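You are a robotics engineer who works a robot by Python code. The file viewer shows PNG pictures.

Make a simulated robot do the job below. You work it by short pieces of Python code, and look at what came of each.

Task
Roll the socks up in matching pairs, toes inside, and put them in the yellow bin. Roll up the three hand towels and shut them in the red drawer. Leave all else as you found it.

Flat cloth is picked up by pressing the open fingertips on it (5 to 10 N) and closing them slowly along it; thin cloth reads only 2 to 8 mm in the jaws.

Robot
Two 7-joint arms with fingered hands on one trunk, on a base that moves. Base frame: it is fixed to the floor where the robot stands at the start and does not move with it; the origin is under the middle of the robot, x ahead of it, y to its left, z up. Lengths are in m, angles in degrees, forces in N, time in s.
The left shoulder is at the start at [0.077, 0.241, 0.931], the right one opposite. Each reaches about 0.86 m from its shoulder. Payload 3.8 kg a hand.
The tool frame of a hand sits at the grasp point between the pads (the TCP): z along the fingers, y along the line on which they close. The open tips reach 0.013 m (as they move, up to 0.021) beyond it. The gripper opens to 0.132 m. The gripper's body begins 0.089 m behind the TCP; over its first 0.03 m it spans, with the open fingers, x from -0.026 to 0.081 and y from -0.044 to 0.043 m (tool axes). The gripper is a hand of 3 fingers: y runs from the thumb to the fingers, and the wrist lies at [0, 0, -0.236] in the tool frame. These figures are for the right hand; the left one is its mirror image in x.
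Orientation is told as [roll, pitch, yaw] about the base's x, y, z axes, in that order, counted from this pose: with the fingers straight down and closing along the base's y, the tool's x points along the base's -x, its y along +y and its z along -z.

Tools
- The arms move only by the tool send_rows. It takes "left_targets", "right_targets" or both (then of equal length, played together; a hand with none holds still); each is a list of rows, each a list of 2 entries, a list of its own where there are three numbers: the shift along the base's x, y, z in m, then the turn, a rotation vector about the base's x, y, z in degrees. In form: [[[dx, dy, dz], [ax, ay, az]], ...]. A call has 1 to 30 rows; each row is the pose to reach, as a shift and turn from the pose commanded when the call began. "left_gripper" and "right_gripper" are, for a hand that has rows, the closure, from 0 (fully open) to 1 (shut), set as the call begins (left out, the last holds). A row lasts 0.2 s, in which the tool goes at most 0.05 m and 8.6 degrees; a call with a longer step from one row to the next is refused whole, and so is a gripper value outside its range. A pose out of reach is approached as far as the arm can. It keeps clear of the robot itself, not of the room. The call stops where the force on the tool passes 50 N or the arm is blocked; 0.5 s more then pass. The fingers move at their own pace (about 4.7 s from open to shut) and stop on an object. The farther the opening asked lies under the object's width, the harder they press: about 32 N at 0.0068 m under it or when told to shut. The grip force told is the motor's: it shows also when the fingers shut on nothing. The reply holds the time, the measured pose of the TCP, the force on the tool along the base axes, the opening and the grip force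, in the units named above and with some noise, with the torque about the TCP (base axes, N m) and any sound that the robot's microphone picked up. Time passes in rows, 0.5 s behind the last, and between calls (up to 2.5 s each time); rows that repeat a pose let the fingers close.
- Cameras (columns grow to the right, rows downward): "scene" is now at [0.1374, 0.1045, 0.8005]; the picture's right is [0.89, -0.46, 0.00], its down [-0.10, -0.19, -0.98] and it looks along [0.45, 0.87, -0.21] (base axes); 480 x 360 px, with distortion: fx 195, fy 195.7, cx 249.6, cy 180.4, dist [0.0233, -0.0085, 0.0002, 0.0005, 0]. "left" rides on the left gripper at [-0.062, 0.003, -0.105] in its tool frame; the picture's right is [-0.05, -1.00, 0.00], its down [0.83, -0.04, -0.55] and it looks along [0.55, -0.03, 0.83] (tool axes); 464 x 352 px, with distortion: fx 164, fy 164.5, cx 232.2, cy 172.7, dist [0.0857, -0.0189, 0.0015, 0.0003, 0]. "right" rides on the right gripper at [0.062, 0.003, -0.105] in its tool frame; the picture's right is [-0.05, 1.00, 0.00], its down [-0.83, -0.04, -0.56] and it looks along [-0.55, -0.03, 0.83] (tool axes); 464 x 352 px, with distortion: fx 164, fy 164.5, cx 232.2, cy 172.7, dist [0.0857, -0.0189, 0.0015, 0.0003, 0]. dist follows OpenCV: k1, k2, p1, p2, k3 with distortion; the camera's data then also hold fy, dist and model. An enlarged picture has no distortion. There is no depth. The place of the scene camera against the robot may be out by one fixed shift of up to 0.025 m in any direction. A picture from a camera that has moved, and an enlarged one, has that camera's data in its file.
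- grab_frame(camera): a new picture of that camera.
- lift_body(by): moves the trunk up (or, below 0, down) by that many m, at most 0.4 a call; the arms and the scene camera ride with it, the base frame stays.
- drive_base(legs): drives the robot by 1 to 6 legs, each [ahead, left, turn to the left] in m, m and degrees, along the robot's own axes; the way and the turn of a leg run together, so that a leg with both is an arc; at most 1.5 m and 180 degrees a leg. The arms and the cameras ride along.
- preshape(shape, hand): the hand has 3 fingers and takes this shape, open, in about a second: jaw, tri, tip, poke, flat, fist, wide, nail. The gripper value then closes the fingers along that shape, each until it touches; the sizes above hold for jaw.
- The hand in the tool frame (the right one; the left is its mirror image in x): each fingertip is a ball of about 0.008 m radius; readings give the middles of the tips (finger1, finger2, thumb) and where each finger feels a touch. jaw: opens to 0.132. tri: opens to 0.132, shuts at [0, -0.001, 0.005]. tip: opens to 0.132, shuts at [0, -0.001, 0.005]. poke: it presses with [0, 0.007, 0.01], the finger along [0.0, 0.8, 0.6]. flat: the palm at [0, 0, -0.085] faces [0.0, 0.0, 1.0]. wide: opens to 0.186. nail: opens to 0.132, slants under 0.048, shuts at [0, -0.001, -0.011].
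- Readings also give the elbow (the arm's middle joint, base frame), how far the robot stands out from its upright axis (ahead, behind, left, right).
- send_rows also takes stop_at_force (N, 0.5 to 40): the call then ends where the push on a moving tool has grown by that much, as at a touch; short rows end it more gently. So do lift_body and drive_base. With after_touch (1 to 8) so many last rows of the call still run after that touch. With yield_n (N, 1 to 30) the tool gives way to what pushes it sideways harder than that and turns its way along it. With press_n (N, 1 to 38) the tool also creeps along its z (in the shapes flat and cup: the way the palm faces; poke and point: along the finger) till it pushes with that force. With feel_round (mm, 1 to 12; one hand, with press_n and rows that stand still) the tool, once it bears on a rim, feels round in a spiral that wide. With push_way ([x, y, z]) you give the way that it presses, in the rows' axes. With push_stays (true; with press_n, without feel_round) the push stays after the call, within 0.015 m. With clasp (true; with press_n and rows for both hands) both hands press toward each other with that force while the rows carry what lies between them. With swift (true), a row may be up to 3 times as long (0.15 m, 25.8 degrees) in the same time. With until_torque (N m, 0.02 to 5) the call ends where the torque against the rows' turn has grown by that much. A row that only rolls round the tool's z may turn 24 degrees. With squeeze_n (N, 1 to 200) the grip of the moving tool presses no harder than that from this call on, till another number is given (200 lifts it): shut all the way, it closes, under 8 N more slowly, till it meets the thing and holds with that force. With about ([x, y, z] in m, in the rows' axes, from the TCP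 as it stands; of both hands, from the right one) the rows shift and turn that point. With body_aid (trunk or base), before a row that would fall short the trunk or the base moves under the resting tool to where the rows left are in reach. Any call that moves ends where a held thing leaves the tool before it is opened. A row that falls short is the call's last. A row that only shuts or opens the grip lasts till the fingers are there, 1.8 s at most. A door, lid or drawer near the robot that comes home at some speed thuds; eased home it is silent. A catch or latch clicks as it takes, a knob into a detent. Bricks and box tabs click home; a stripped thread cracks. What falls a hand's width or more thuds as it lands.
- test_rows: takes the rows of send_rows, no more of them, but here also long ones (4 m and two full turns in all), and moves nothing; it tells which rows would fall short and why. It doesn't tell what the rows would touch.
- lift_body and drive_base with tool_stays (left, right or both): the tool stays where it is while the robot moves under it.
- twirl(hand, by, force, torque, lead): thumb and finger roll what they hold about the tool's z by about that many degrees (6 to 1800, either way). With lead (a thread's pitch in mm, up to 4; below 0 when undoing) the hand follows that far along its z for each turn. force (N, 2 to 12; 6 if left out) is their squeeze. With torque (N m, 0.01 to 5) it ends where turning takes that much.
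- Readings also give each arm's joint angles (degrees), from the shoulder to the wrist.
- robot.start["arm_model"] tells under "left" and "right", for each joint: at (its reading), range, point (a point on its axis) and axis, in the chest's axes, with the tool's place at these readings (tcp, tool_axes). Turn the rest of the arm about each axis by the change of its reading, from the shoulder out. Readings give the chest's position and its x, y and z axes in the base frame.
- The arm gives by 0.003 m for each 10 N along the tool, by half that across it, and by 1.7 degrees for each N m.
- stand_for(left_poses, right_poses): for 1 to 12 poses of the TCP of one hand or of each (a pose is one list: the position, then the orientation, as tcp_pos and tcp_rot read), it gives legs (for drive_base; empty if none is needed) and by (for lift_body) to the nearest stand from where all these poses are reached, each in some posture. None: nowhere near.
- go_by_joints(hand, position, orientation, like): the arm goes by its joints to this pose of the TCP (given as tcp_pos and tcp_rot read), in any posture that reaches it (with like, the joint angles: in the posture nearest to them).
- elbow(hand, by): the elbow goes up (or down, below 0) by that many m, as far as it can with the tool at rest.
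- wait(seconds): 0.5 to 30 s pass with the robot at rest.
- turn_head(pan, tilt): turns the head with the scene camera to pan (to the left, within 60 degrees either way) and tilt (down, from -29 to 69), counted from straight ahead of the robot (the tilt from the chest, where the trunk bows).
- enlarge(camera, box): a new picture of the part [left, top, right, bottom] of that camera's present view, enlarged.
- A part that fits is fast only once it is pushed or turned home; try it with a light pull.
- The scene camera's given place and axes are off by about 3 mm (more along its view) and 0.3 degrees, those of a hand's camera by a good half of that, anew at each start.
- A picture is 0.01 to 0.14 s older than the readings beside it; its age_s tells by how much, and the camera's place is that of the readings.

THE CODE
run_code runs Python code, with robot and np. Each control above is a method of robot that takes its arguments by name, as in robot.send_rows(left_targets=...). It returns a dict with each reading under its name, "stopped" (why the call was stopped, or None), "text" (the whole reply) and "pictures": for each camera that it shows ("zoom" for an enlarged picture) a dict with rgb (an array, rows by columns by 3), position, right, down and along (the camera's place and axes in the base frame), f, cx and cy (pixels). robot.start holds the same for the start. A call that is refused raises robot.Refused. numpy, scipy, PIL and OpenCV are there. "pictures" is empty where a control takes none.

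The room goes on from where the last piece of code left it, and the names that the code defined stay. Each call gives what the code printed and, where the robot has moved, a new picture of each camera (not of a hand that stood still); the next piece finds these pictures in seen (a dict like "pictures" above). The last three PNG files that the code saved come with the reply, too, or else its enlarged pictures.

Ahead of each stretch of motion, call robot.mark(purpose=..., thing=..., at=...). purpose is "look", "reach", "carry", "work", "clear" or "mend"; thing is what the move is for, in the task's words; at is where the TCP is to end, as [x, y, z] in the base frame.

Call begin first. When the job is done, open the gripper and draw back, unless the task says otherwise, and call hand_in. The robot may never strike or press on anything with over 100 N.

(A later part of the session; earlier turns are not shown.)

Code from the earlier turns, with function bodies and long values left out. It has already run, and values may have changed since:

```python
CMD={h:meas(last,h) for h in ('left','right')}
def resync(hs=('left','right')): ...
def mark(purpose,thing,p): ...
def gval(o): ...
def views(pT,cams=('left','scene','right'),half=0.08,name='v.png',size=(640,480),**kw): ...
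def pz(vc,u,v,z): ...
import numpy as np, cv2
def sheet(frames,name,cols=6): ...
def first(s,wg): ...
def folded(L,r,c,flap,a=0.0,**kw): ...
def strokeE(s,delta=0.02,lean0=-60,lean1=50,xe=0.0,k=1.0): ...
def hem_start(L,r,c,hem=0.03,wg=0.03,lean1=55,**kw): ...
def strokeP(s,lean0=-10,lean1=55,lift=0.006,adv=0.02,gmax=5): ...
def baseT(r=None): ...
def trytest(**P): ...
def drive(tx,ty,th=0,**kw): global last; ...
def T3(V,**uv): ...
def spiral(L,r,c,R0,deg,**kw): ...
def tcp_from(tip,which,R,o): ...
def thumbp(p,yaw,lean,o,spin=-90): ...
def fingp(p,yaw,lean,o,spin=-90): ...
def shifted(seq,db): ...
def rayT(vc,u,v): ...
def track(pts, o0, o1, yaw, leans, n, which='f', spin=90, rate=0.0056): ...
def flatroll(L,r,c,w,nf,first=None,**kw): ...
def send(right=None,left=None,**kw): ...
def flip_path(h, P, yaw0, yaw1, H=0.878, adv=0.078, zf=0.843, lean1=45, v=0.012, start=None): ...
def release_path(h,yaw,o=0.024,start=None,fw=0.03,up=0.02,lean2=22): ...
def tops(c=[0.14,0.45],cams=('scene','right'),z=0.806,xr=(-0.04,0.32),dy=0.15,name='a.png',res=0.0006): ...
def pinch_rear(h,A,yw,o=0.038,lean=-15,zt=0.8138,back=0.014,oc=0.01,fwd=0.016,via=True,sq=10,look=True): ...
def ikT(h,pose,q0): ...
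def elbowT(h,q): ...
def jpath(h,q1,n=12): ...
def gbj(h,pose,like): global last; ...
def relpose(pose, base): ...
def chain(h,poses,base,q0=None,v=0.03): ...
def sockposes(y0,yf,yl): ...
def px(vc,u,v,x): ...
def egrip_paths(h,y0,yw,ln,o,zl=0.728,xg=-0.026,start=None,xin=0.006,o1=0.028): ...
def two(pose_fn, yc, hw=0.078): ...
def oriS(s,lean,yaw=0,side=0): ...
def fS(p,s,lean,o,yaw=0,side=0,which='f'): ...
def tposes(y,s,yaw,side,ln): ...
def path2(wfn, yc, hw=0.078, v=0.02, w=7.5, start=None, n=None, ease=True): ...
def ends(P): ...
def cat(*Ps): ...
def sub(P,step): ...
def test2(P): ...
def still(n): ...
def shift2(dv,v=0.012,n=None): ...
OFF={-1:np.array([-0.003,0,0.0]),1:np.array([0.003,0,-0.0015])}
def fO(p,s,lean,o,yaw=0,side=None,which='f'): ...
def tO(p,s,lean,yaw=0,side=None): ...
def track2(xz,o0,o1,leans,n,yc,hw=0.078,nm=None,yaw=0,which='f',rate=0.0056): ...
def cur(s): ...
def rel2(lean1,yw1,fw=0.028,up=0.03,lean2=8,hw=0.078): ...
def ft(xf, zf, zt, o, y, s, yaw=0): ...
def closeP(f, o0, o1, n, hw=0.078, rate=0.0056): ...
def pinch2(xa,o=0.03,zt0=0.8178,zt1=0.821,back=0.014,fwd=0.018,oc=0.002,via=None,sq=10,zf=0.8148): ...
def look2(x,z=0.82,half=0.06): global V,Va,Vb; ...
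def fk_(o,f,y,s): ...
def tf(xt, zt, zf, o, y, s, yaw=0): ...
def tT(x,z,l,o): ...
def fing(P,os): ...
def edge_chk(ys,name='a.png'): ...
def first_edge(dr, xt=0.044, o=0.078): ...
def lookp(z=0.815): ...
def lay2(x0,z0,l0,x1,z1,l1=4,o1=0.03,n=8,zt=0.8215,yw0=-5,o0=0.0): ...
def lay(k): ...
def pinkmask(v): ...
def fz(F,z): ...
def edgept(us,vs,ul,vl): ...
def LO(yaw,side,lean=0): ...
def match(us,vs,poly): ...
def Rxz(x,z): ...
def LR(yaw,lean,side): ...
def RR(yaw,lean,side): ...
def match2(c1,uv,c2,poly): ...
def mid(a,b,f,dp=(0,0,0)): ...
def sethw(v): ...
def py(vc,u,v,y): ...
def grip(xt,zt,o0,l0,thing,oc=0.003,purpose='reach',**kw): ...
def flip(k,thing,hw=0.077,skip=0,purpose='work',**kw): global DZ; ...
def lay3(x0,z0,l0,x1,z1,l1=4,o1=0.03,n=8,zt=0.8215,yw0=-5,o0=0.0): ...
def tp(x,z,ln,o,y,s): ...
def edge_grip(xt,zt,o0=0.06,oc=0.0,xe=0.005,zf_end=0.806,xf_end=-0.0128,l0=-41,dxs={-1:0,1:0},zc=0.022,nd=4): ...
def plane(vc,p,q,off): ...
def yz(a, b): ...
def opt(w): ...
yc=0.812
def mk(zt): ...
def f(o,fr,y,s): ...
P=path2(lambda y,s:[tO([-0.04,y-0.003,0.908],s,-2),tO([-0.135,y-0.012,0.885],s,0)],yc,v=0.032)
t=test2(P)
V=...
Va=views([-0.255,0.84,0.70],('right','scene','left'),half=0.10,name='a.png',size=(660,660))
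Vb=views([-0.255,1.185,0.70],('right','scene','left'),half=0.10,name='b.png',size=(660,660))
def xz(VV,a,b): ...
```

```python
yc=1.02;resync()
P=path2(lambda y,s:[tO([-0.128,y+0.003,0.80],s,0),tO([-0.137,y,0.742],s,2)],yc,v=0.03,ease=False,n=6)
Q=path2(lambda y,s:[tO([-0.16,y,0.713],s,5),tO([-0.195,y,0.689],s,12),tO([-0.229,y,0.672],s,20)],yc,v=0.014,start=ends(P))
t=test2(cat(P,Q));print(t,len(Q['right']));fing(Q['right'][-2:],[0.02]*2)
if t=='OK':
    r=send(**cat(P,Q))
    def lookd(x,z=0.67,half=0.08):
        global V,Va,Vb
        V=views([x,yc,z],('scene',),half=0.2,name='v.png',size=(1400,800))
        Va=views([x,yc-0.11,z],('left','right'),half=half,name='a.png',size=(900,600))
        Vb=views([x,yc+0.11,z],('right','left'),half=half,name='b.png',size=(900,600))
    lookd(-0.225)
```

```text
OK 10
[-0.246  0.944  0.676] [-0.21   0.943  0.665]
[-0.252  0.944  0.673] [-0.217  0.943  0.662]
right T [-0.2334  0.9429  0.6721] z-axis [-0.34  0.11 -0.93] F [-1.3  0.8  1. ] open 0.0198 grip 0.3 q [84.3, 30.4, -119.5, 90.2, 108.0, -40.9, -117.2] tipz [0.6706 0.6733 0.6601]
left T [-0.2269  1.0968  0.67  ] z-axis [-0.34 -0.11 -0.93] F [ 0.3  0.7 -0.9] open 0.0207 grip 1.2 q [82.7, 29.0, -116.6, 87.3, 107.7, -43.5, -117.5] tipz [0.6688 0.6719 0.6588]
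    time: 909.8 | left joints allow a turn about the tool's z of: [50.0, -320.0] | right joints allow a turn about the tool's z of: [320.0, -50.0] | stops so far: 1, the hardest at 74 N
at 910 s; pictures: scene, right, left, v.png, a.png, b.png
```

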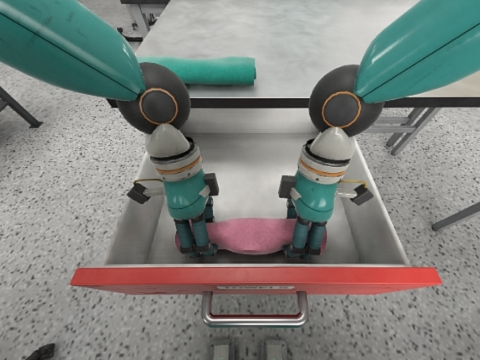

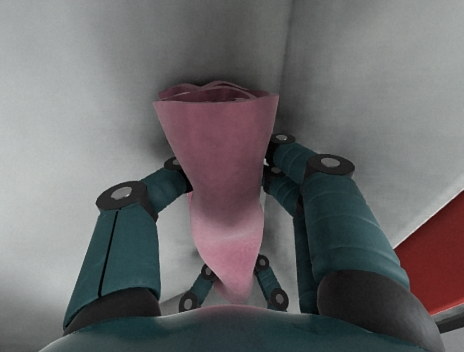

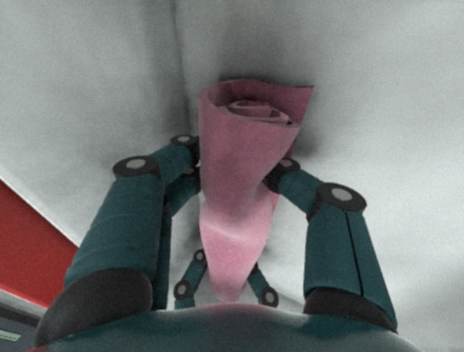

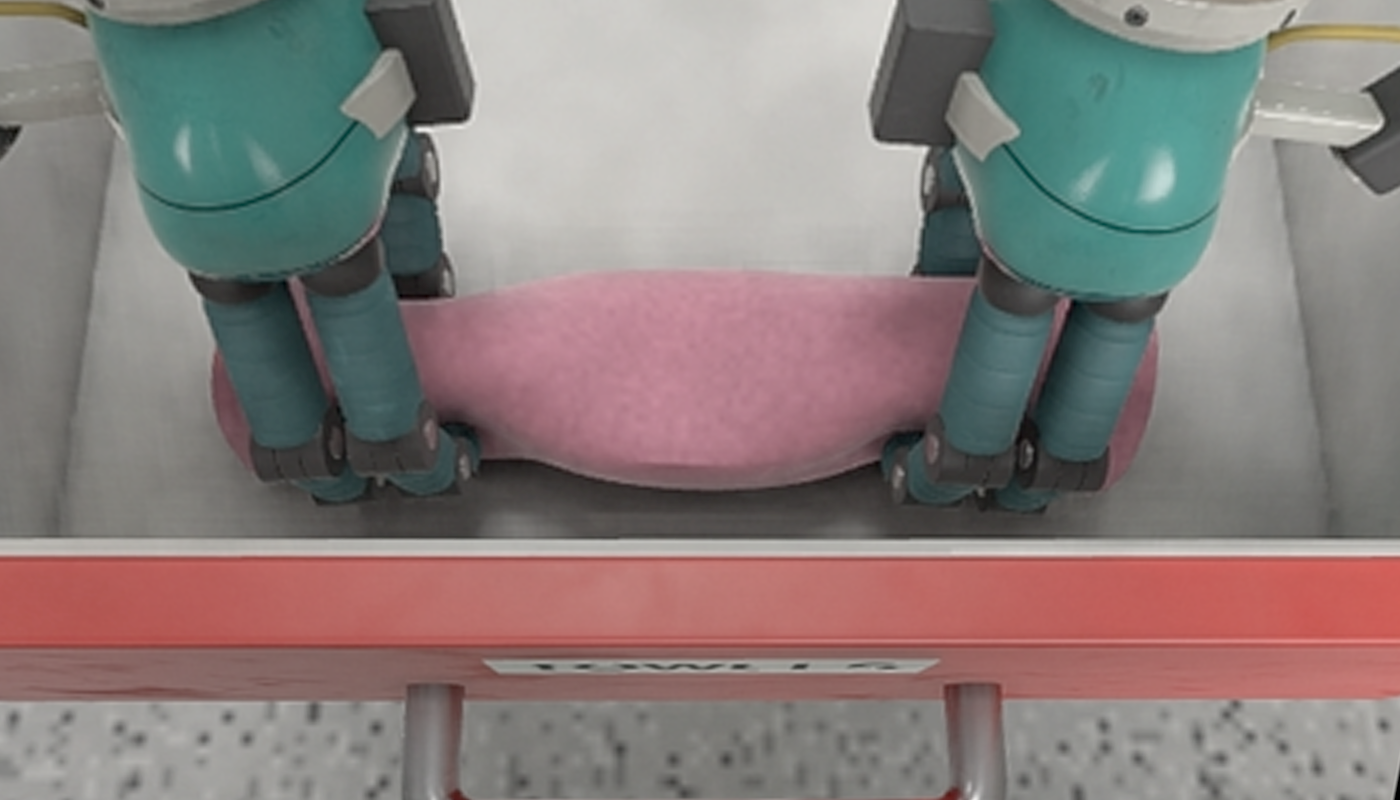

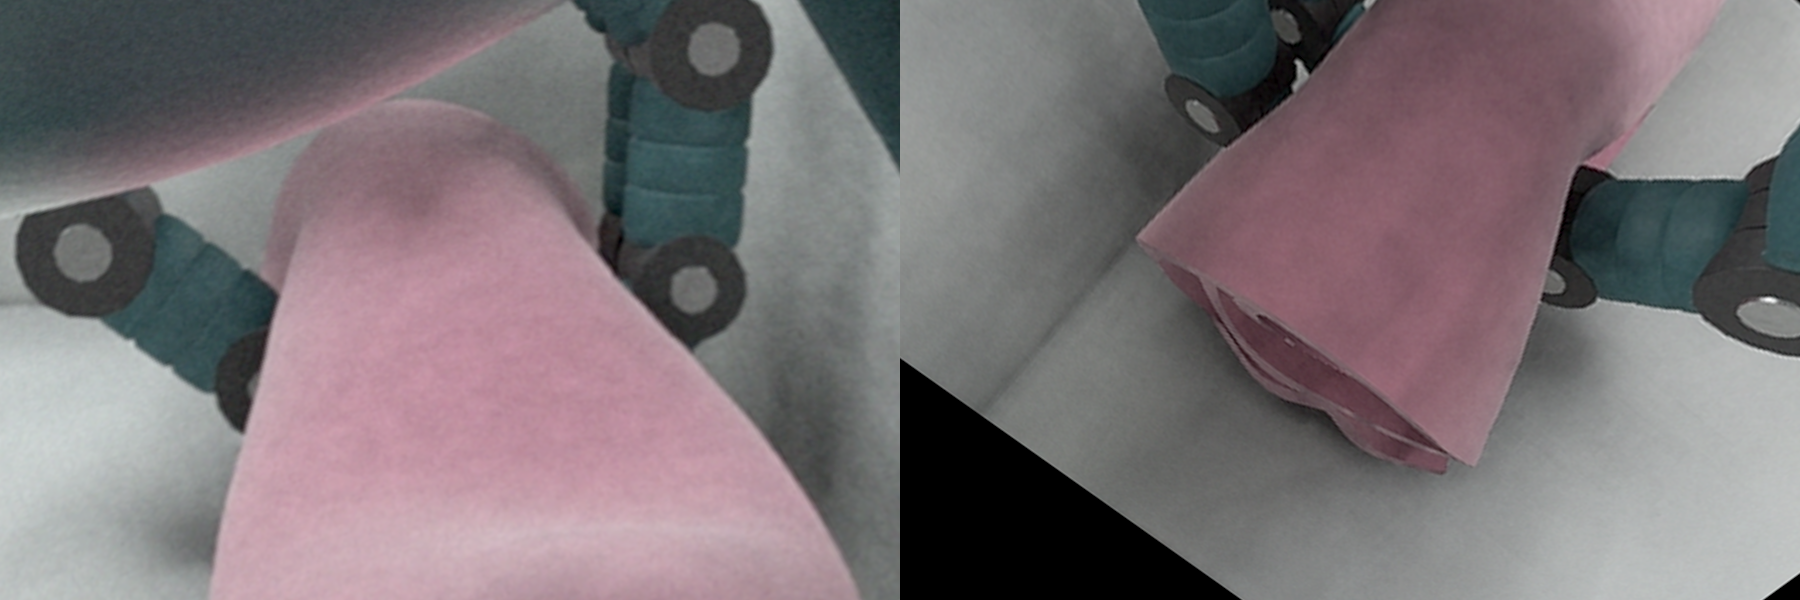

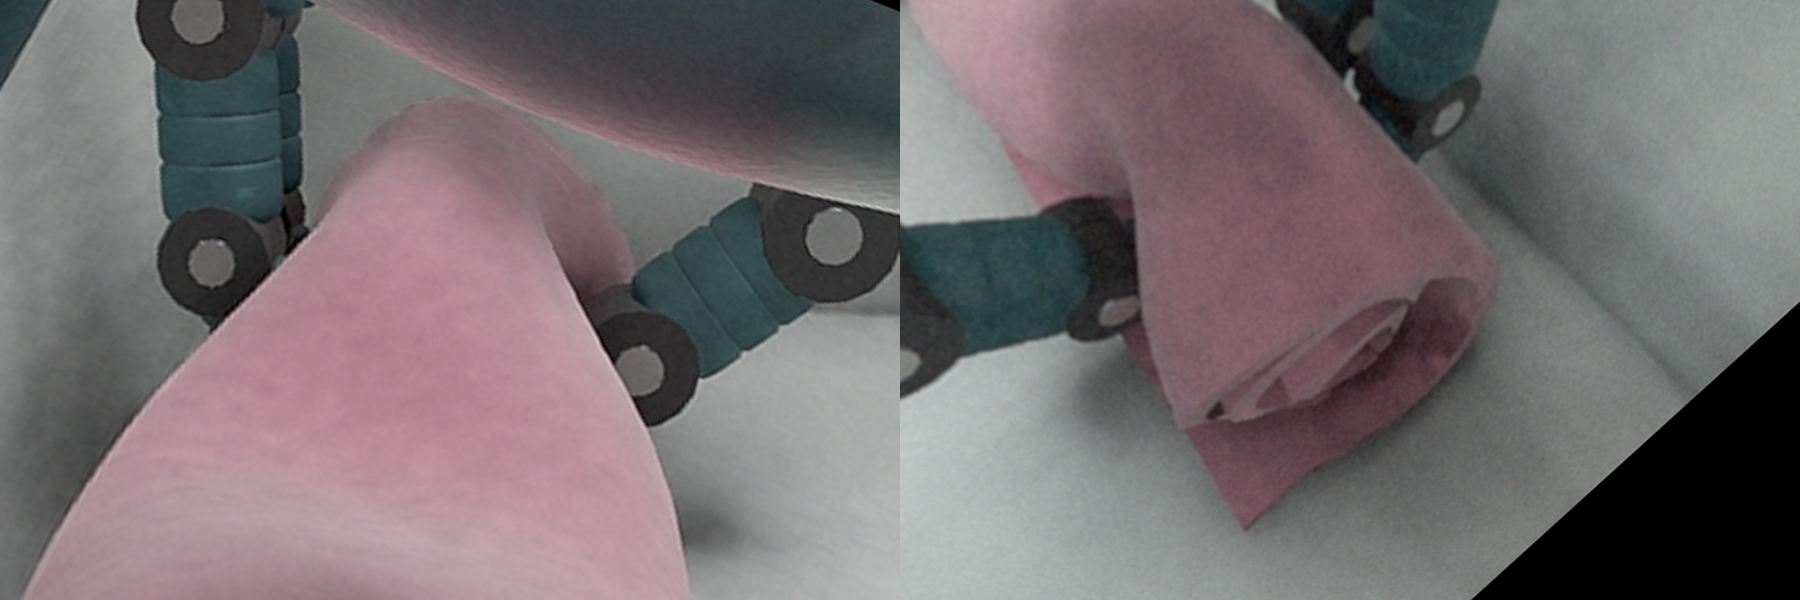

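```python
print(px(Va['right'],1050-900,335,-0.285),px(Vb['left'],1600-900,310,-0.2785))
def release(xf0,zt,l0,l1,o0,o1,xf1,zup=0.735,lup=8):
    n=int(np.ceil((o1-o0)/0.0056))+1
    def f(o,fr,y,s):
        ln=l0+(l1-l0)*fr;zf=zt+(o+0.0165)*np.sin(np.radians(ln))
        return fO([xf0+(xf1-xf0)*fr,y,zf],s,ln,o)
    B=closeP(f,o0,o1,n);e=B['right'][-1][0]-OFF[-1]
    U=path2(lambda y,s:[tO([e[0]+0.003,y,e[2]+0.025],s,l1-2),tO([e[0]+0.012,y,zup],s,lup)],yc,v=0.016,start=ends(B),ease=False)
    return B,U
B,U=release(-0.248,0.6605,20,12,0.02,0.07,-0.2545)
fing(B['right']+U['right'],[min(0.07,0.02+0.0056*i) for i in range(1,30)])
t=test2(cat(B,U));print(t)
if t=='OK':
    mark('clear','pink hand towel',U['right'][-1][0])
    r=send(**cat(B,U),rg=gval(0.07),lg=gval(0.07));lookd(-0.225)
```

```text
[-0.285       0.8803405   0.64270987] [-0.2785      1.15378915  0.64190193]
[-0.253  0.943  0.674] [-0.212  0.943  0.661]
[-0.253  0.943  0.676] [-0.207  0.943  0.661]
[-0.254  0.943  0.677] [-0.202  0.943  0.661]
[-0.255  0.943  0.678] [-0.197  0.943  0.661]
[-0.255  0.943  0.678] [-0.192  0.943  0.661]
[-0.256  0.943  0.679] [-0.188  0.943  0.661]
[-0.257  0.943  0.679] [-0.182  0.943  0.661]
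[-0.257  0.943  0.68 ] [-0.177  0.943  0.661]
[-0.258  0.943  0.68 ] [-0.173  0.943  0.661]
[-0.258  0.943  0.678] [-0.173  0.943  0.661]
[-0.257  0.943  0.693] [-0.171  0.943  0.678]
[-0.255  0.944  0.707] [-0.169  0.943  0.694]
[-0.251  0.944  0.722] [-0.165  0.943  0.709]
[-0.247  0.944  0.736] [-0.16   0.943  0.725]
OK
right T [-0.2032  0.9431  0.7353] z-axis [-0.14  0.11 -0.98] F [-1.5  1.1  0.8] open 0.0702 grip 0.2 q [97.9, 34.1, -125.0, 105.0, 92.7, -33.2, -96.5] tipz [0.7342 0.738  0.7251]
left T [-0.1969  1.0962  0.7336] z-axis [-0.14 -0.11 -0.99] F [-0.1  0.4 -0.8] open 0.0704 grip 0.0 q [95.8, 33.0, -121.4, 102.6, 92.4, -36.6, -96.7] tipz [0.7334 0.7361 0.7244]
    time: 913.6 | left joints allow a turn about the tool's z of: [70.0, -300.0] | right joints allow a turn about the tool's z of: [290.0, -70.0] | stops so far: 1, the hardest at 74 N
at 914 s; pictures: scene, right, left, v.png, a.png, b.png
```

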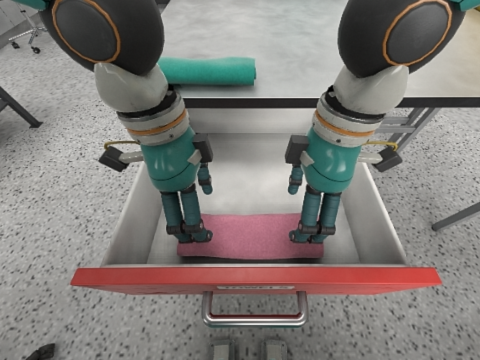

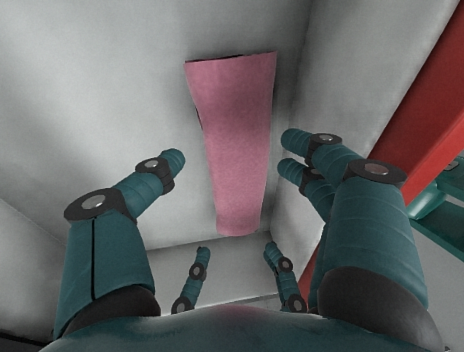

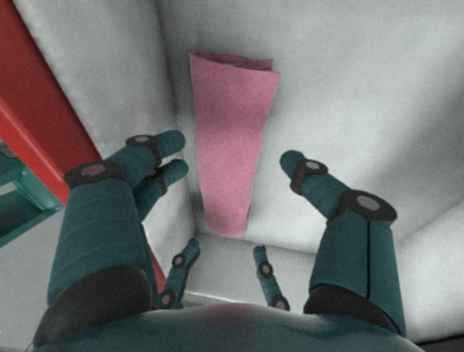

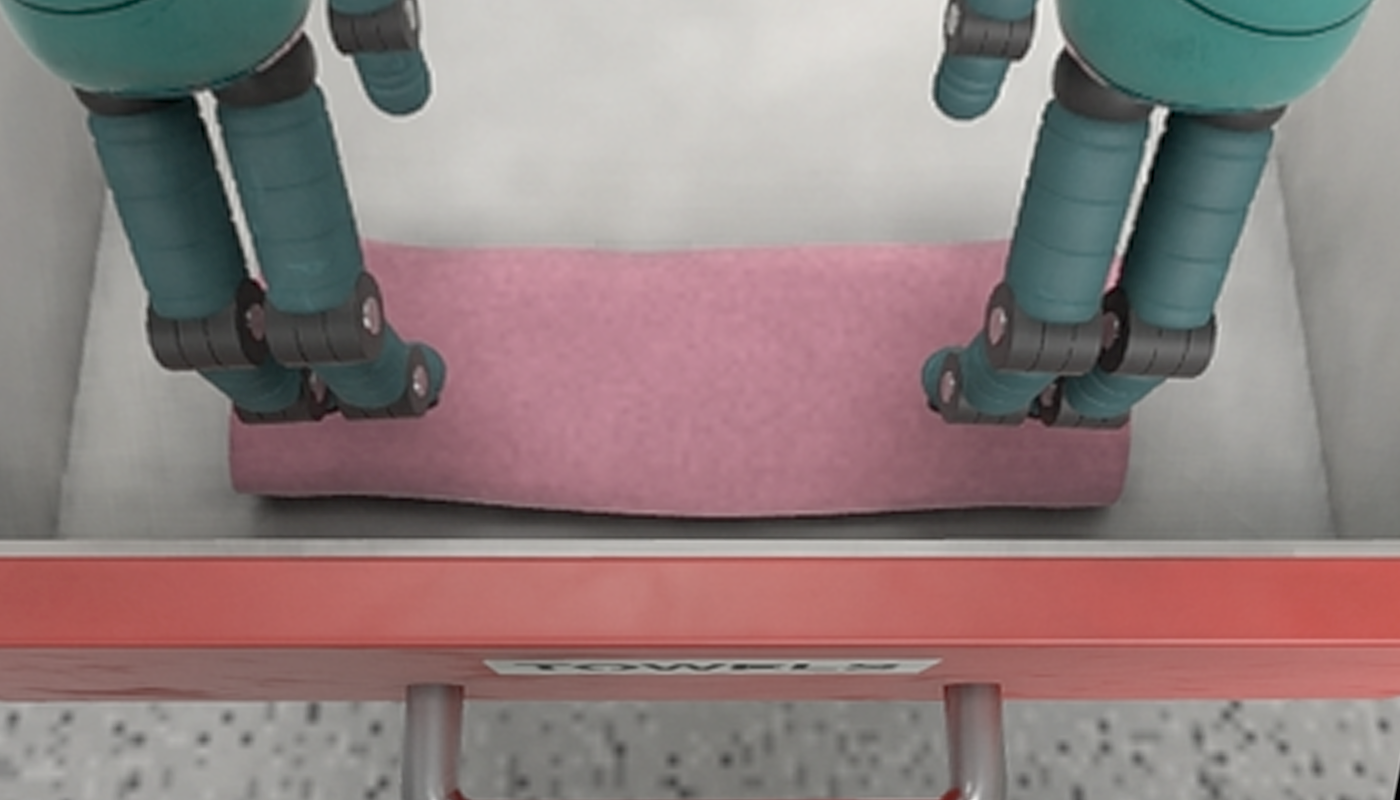

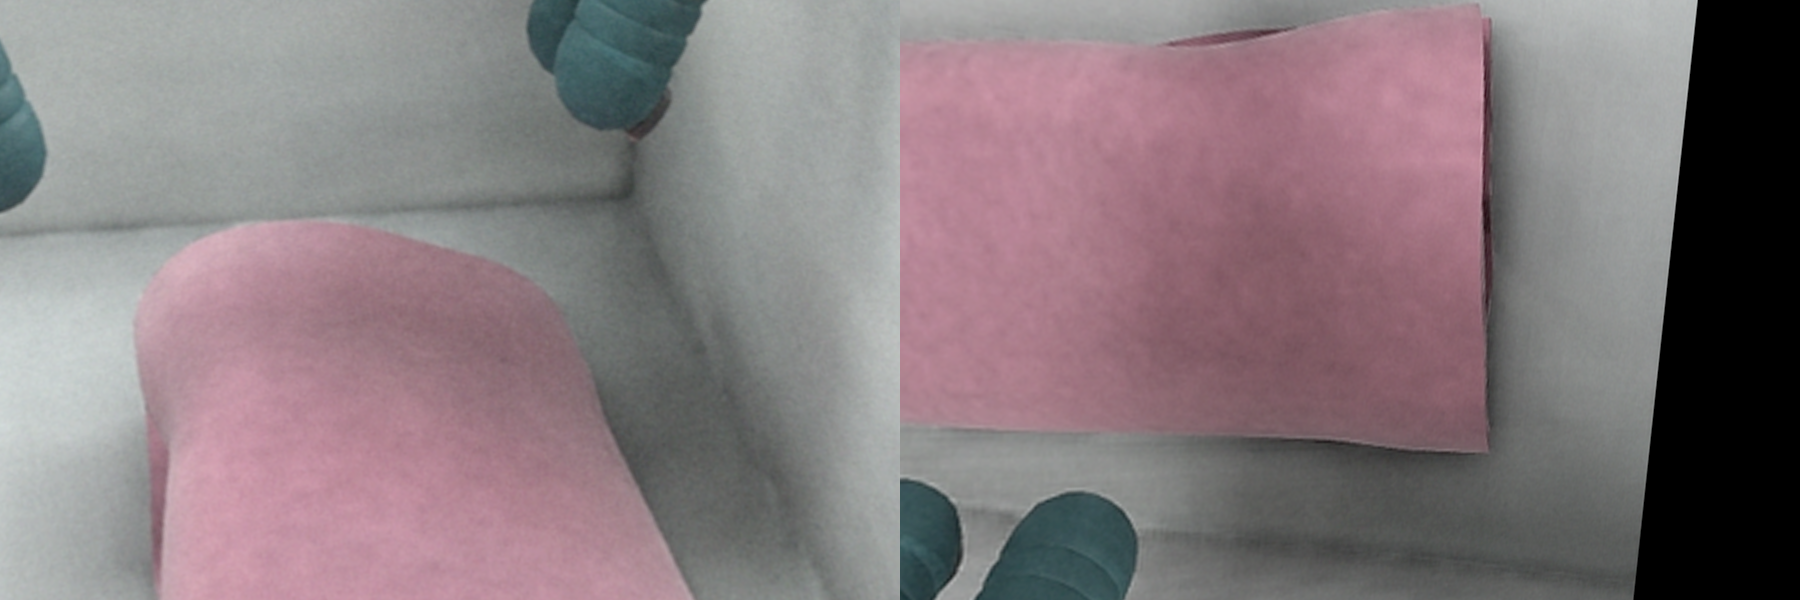

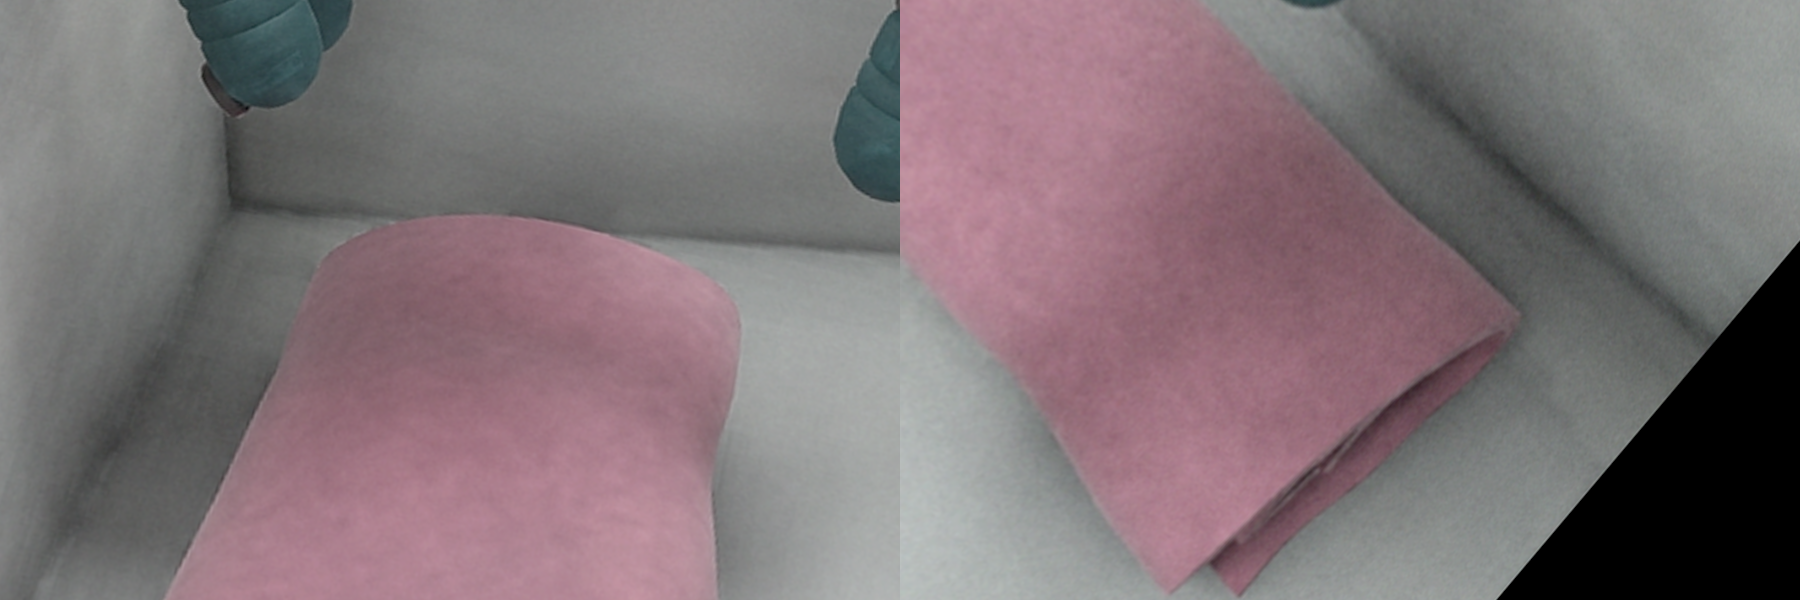

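```python
print('pink',[pz(Va['right'],u-900,v,0.665)-OFF[-1] for u,v in ((1480,5),(1488,452))],[pz(Vb['left'],u-900,v,0.665)-OFF[1] for u,v in ((1170,592),(1520,318))])
yc=1.142;o0=0.088
A=path2(lambda y,s:[tO([-0.16,y-0.11,0.80],s,2),tO([-0.07,y-0.055,0.865],s,-4),tO([0.025,y+s*0.004-0.005,0.878],s,-6)],yc,v=0.04)
t=test2(A);print(t,len(A['right']))
A2=path2(lambda y,s:[ft(0.008,0.829,0.835,o0,y,s),ft(0.009,0.8135,0.818,o0,y,s)],yc,v=0.018,start=ends(A))
print(test2(cat(A,A2)))
if t=='OK':
    mark('reach','green hand towel',A2['right'][-1][0])
    r=send(**A,rg=gval(o0),lg=gval(o0));look2(0.055,0.82,0.07)
    tops([0.06,yc],('right','left'),z=0.82,xr=(-0.03,0.15),dy=0.17,name='v.png',res=0.0004)
```

```text
pink [array([-0.1706,  0.8888,  0.665 ]), array([-0.2491,  0.8853,  0.665 ])] [array([-0.1714,  1.1442,  0.6665]), array([-0.2483,  1.153 ,  0.6665])]
OK 9
OK
right T [0.0208 1.0566 0.878 ] z-axis [ 0.1   0.1  -0.99] F [-1.4  0.5  0.5] open 0.0853 grip 0.2 q [105.3, 20.7, -107.5, 61.9, 113.5, -56.5, -124.5] tipz [0.8658 0.8694 0.8795]
left T [0.0265 1.2173 0.8771] z-axis [ 0.11 -0.1  -0.99] F [ 0.1  0.5 -0.8] open 0.0853 grip 0.0 q [102.1, 50.3, -112.0, 79.7, 111.7, -51.2, -139.5] tipz [0.8647 0.8676 0.8781]
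    time: 916.0 | left joints allow a turn about the tool's z of: [30.0, -330.0] | right joints allow a turn about the tool's z of: [320.0, -50.0] | stops so far: 1, the hardest at 74 N
at 916 s; pictures: scene, right, left, a.png, b.png, v.png
```

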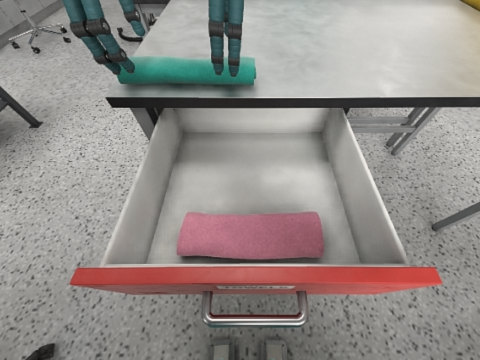

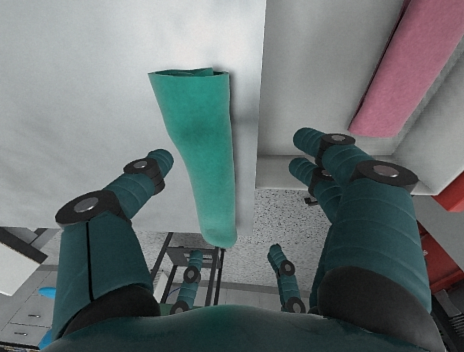

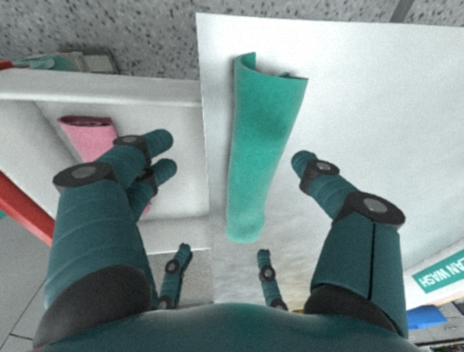

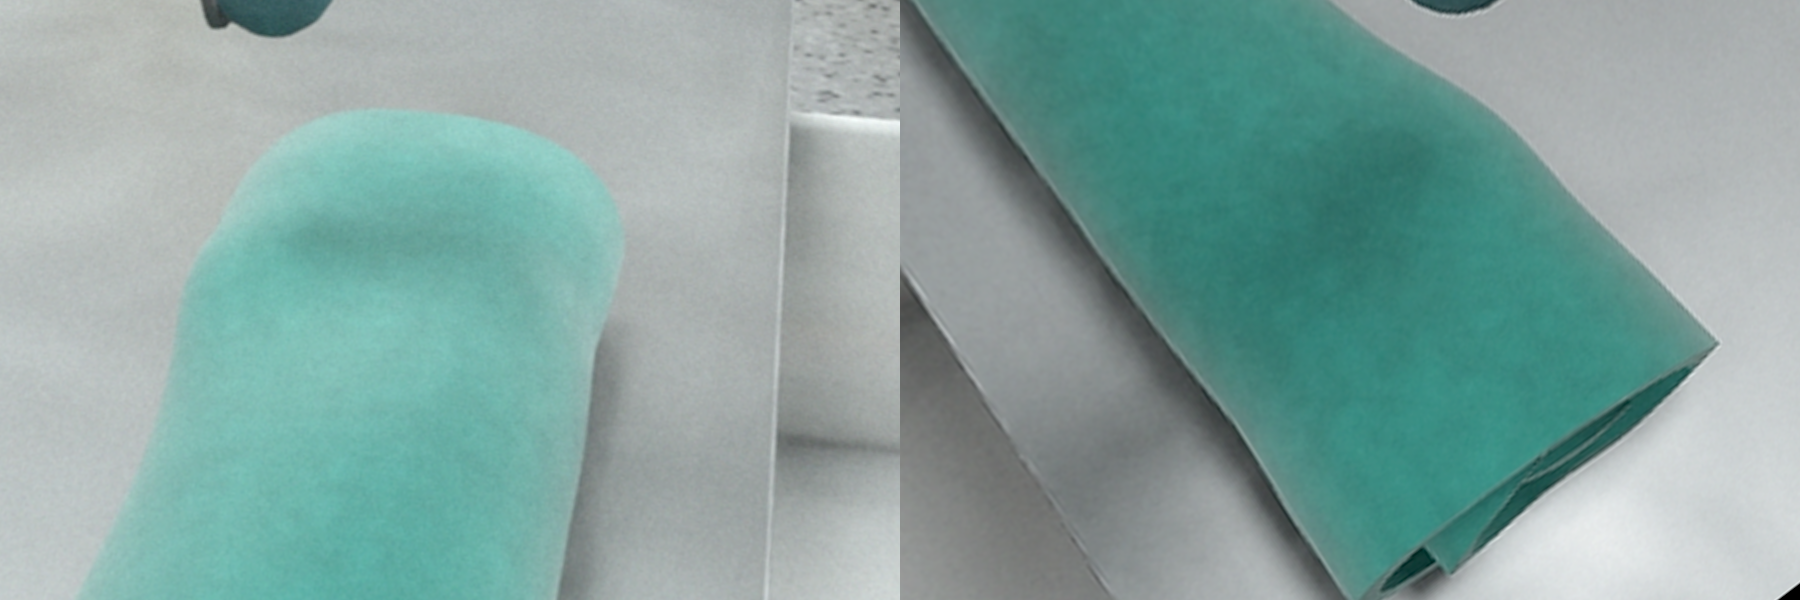

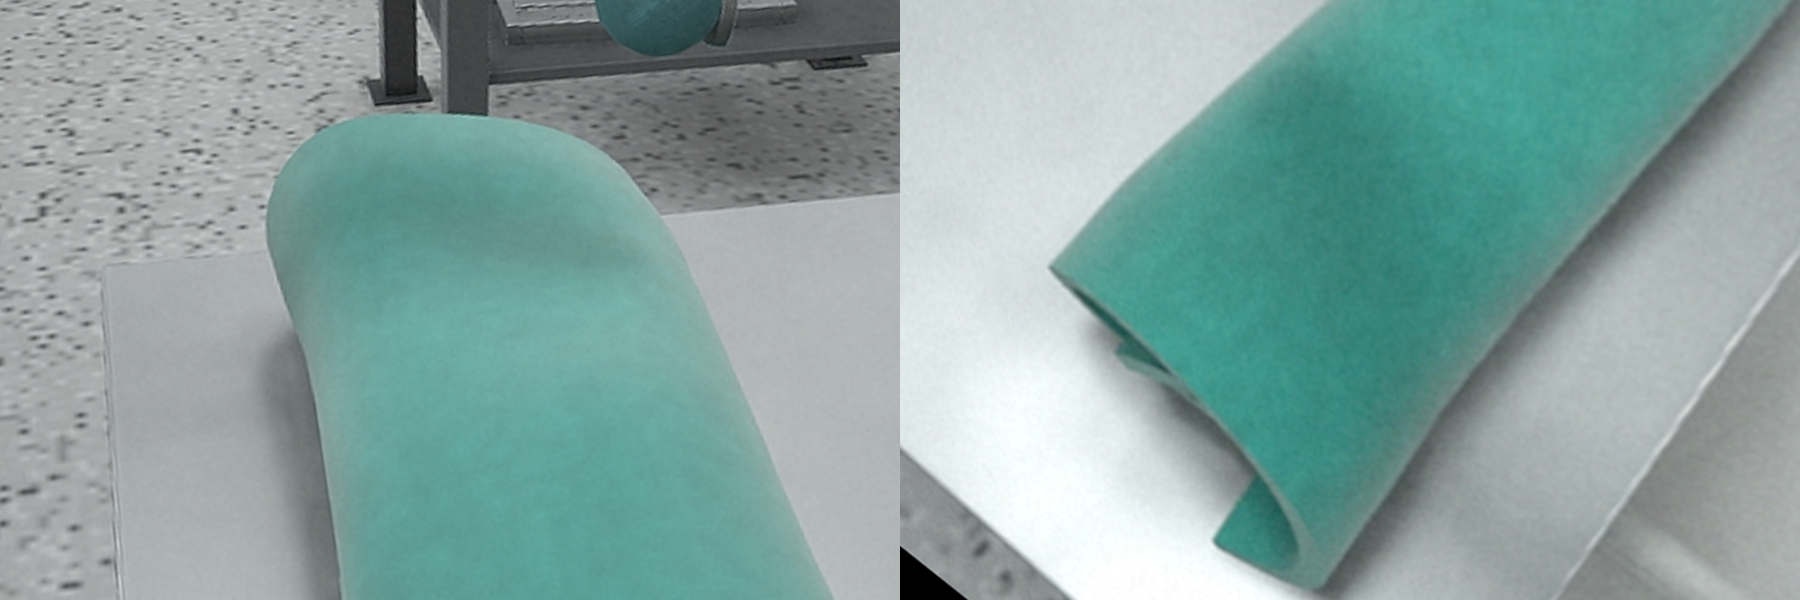

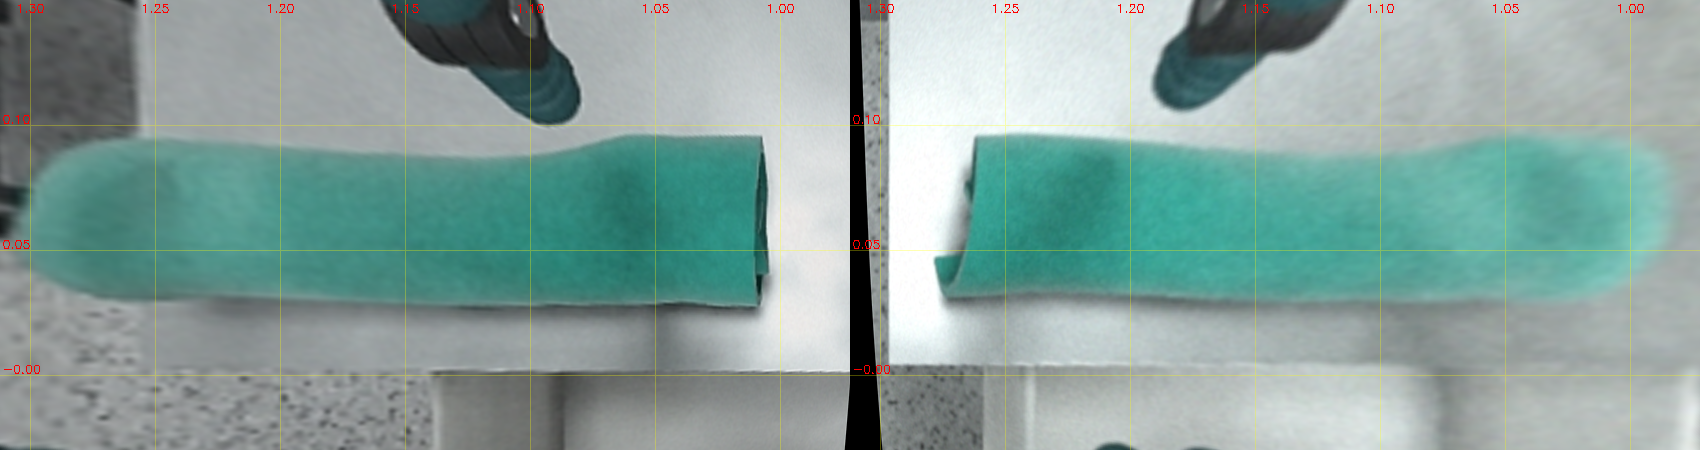

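```python
yc=1.139;o0=0.086;oq=0.028;XC={-1:0.066,1:0.061};resync()
A=path2(lambda y,s:[ft(XC[s]-0.054,0.846,0.853,o0,y,s),ft(XC[s]-0.051,0.826,0.831,o0,y,s),ft(XC[s]-0.051,0.8142,0.818,o0,y,s)],yc,v=0.016)
B=closeP(lambda o,fr,y,s:ft(XC[s]-0.002*fr-o/2-0.008,0.8142,0.818-0.002*fr,o,y,s),o0,oq,12)
t=test2(cat(A,B));print(t,len(A['right']))
if t=='OK':
    r=send(**A)
    if not r['stopped'] and max(abs(r['left_ft_force'][2]),abs(r['right_ft_force'][2]))<4:
        r=send(**B,rg=gval(oq),lg=gval(oq),squeeze_n=7)
    look2(0.06,0.825,0.07)
```

```text
right hand would fall short: row 6, 7, 8, 9, 10, 11, 12, 18 (row 6: the arm is stretched; short by 0.006 m and 0.0 degrees; the last pose is in reach  6
at 916 s; pictures: scene
```

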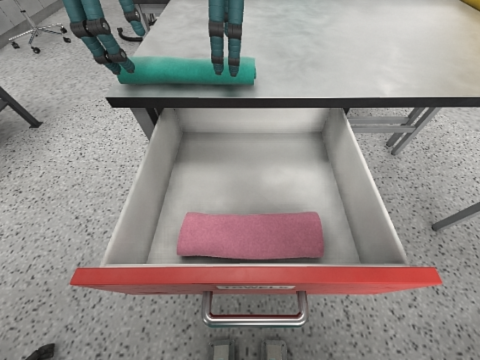

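```python
XC={-1:0.0645,1:0.061}
A=path2(lambda y,s:[fO([XC[s]-0.054,y,0.845],s,-6,o0),fO([XC[s]-0.051,y,0.826],s,-5.5,o0),fO([XC[s]-0.051,y,0.8142],s,-5,o0)],yc,v=0.016)
B=closeP(lambda o,fr,y,s:fO([XC[s]+(0.06-XC[s])*fr-o/2-0.008,y,0.8142],s,-5,o),o0,oq,12)
t=test2(cat(A,B));print(t,len(A['right']))
if t=='OK':
    r=send(**A)
    if not r['stopped'] and max(abs(r['left_ft_force'][2]),abs(r['right_ft_force'][2]))<4:
        r=send(**B,rg=gval(oq),lg=gval(oq),squeeze_n=7)
    look2(0.06,0.825,0.07)
```

```text
OK 6
right T [0.06   1.061  0.8242] z-axis [ 0.09  0.11 -0.99] F [-1.5  1.1  0.7] open 0.0853 grip 0.1 q [95.0, 8.1, -103.3, 33.0, 114.0, -61.6, -140.3] tipz [0.8124 0.816  0.8252]
left T [0.0632 1.2162 0.8214] z-axis [ 0.09 -0.1  -0.99] F [ 0.   0.4 -0.7] open 0.0853 grip 0.2 q [93.5, 40.7, -109.2, 60.8, 115.3, -52.7, -149.1] tipz [0.8098 0.8128 0.8214]
    time: 917.6 | left joints allow a turn about the tool's z of: [20.0, -340.0] | right joints allow a turn about the tool's z of: [320.0, -30.0] | stops so far: 1, the hardest at 74 N
right T [0.0553 1.0612 0.8223] z-axis [ 0.09  0.11 -0.99] F [-1.   0.8  1.8] open 0.023 grip 0.4 q [95.3, 9.3, -103.7, 36.3, 113.3, -60.5, -138.3] tipz [0.8149 0.8171 0.8207]
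left T [0.0623 1.2164 0.8199] z-axis [ 0.09 -0.1  -0.99] F [-0.5  0.5  0.6] open 0.0209 grip 0.7 q [93.4, 40.7, -109.2, 61.0, 115.1, -52.5, -148.9] tipz [0.8124 0.8147 0.8171]
    time: 921.5 | left joints allow a turn about the tool's z of: [20.0, -340.0] | right joints allow a turn about the tool's z of: [320.0, -30.0] | stops so far: 1, the hardest at 74 N
at 922 s; pictures: scene, right, left, v.png, a.png, b.png
```

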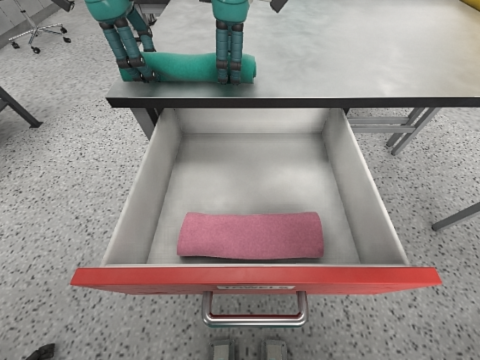

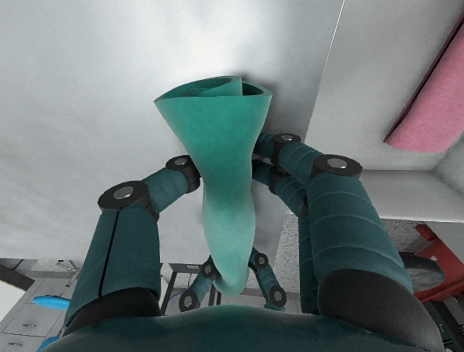

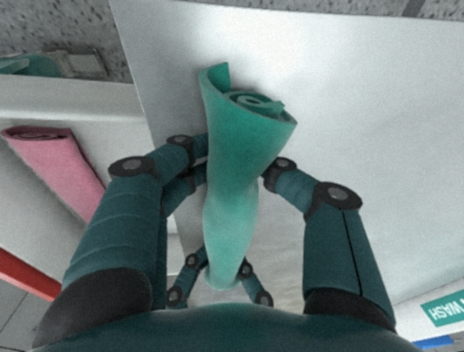

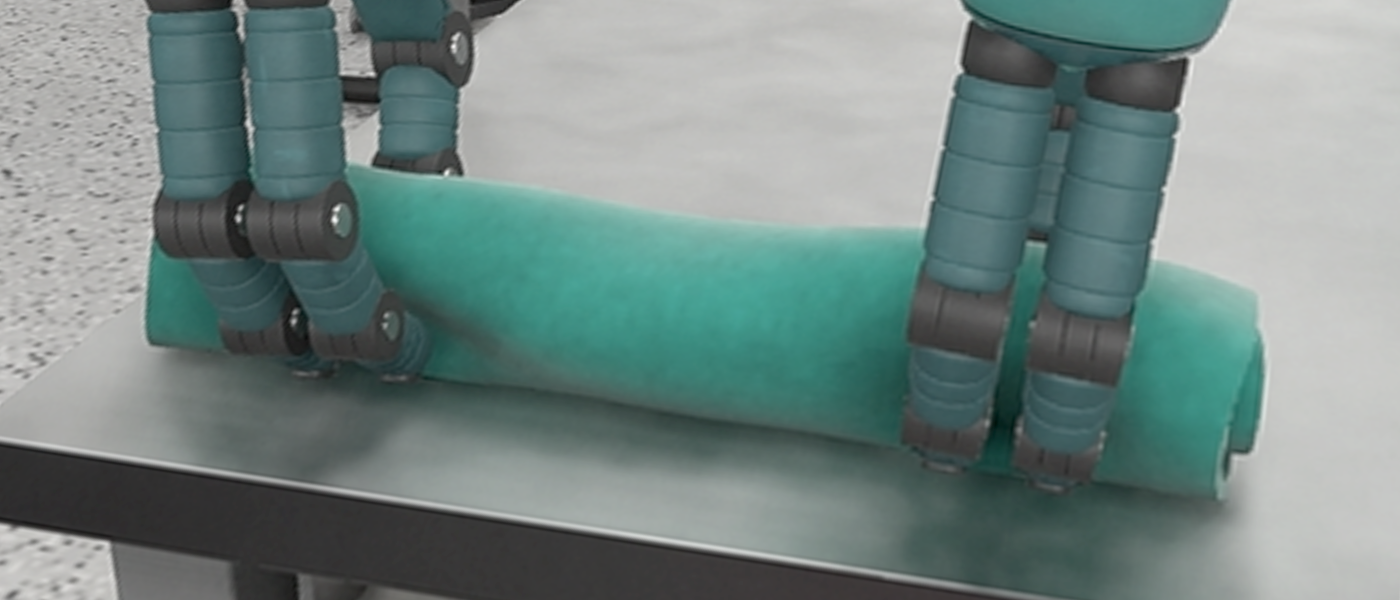

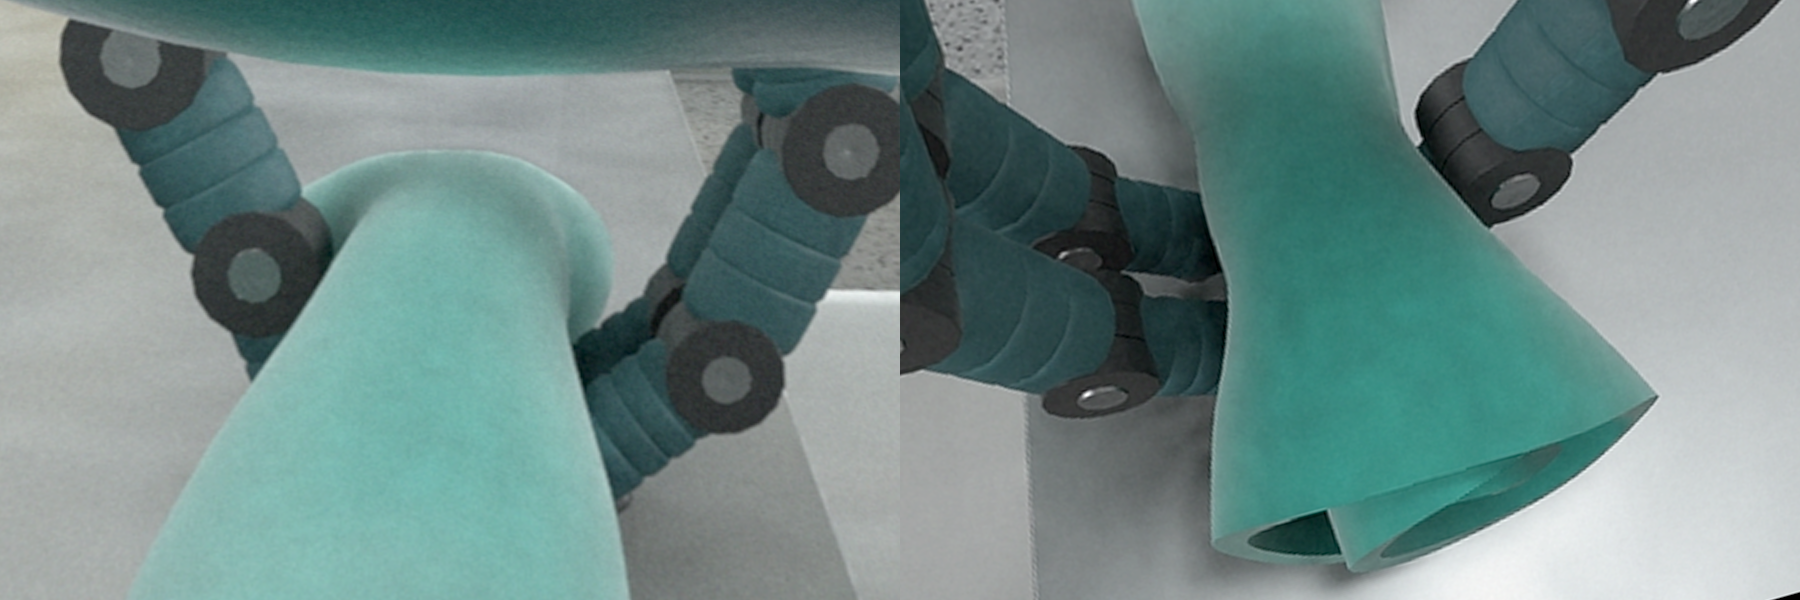

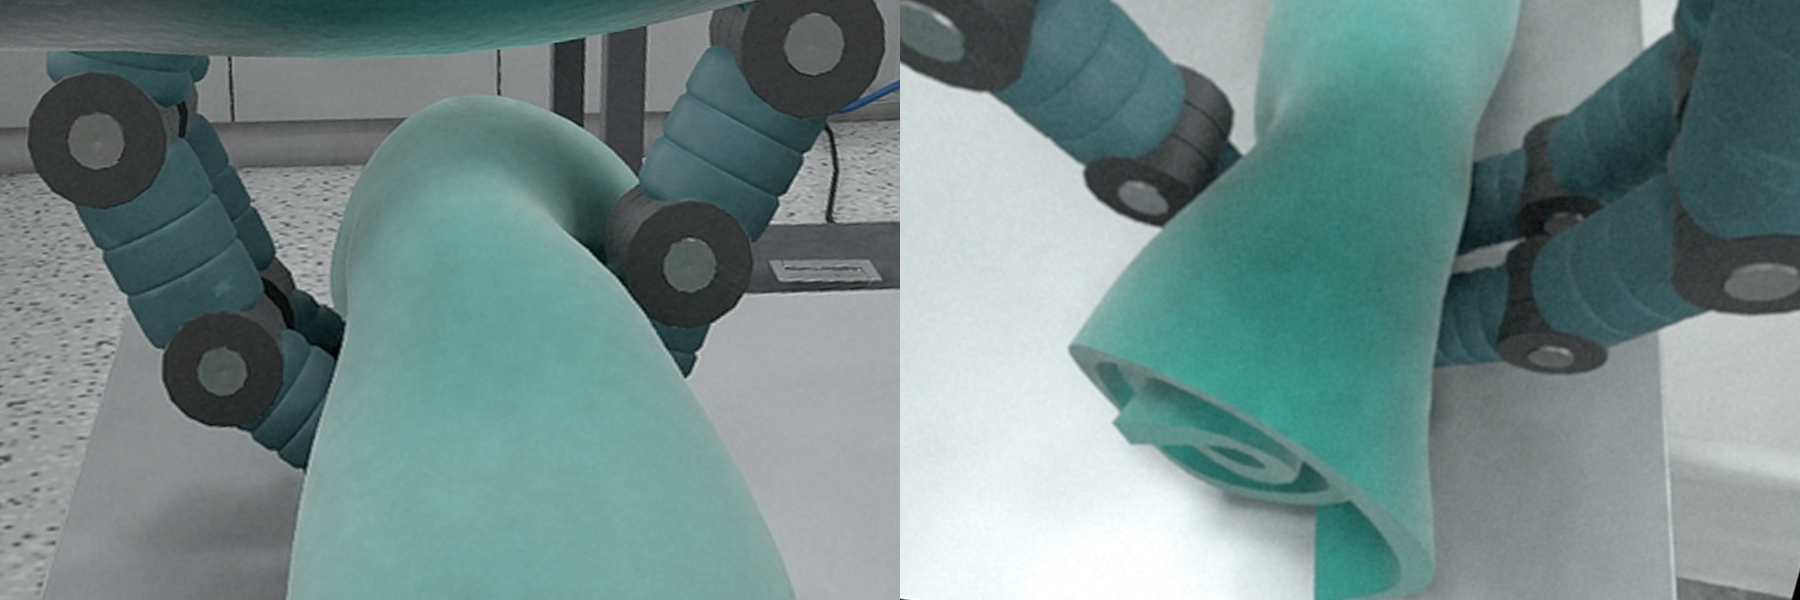

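```python
resync()
y0=1.139
P=path2(lambda y,s:[tO([0.052,y,0.852],s,-5),tO([0.0,y-0.035,0.878],s,-4),tO([-0.075,y-0.095,0.855],s,-2),tO([-0.098,y-0.119,0.78],s,0),tO([-0.10,y-0.119,0.73],s,1)],y0,v=0.028)
t=test2(P);print(t,len(P['right']))
for p,R in P['right']: print(p.round(3))
if t=='OK':
    yc=1.02
    mark('carry','green hand towel',[-0.193,0.943,0.667])
    r=send(**P);lookd(-0.12,0.70,0.09)
```

```text
OK 13
[0.053 1.062 0.838]
[0.043 1.06  0.858]
[0.022 1.047 0.872]
[-0.002  1.028  0.878]
[-0.025  1.011  0.876]
[-0.049  0.993  0.87 ]
[-0.069  0.976  0.862]
[-0.082  0.964  0.851]
[-0.092  0.953  0.829]
[-0.1    0.945  0.799]
[-0.103  0.943  0.771]
[-0.104  0.943  0.744]
[-0.104  0.943  0.73 ]
right T [-0.1035  0.9429  0.729 ] z-axis [-0.02  0.1  -0.99] F [-1.6  0.5  0.6] open 0.023 grip 0.8 q [95.4, 32.7, -121.4, 89.2, 98.2, -36.2, -110.0] tipz [0.7234 0.7241 0.725 ]
left T [-0.0974  1.0969  0.7279] z-axis [-0.02 -0.11 -0.99] F [ 0.1  0.6 -0.9] open 0.0173 grip 0.7 q [94.6, 30.8, -119.7, 86.4, 99.1, -37.7, -111.1] tipz [0.7212 0.7235 0.723 ]
    time: 924.7 | left joints allow a turn about the tool's z of: [60.0, -310.0] | right joints allow a turn about the tool's z of: [310.0, -60.0] | stops so far: 1, the hardest at 74 N
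at 925 s; pictures: scene, right, left, v.png, a.png, b.png
```

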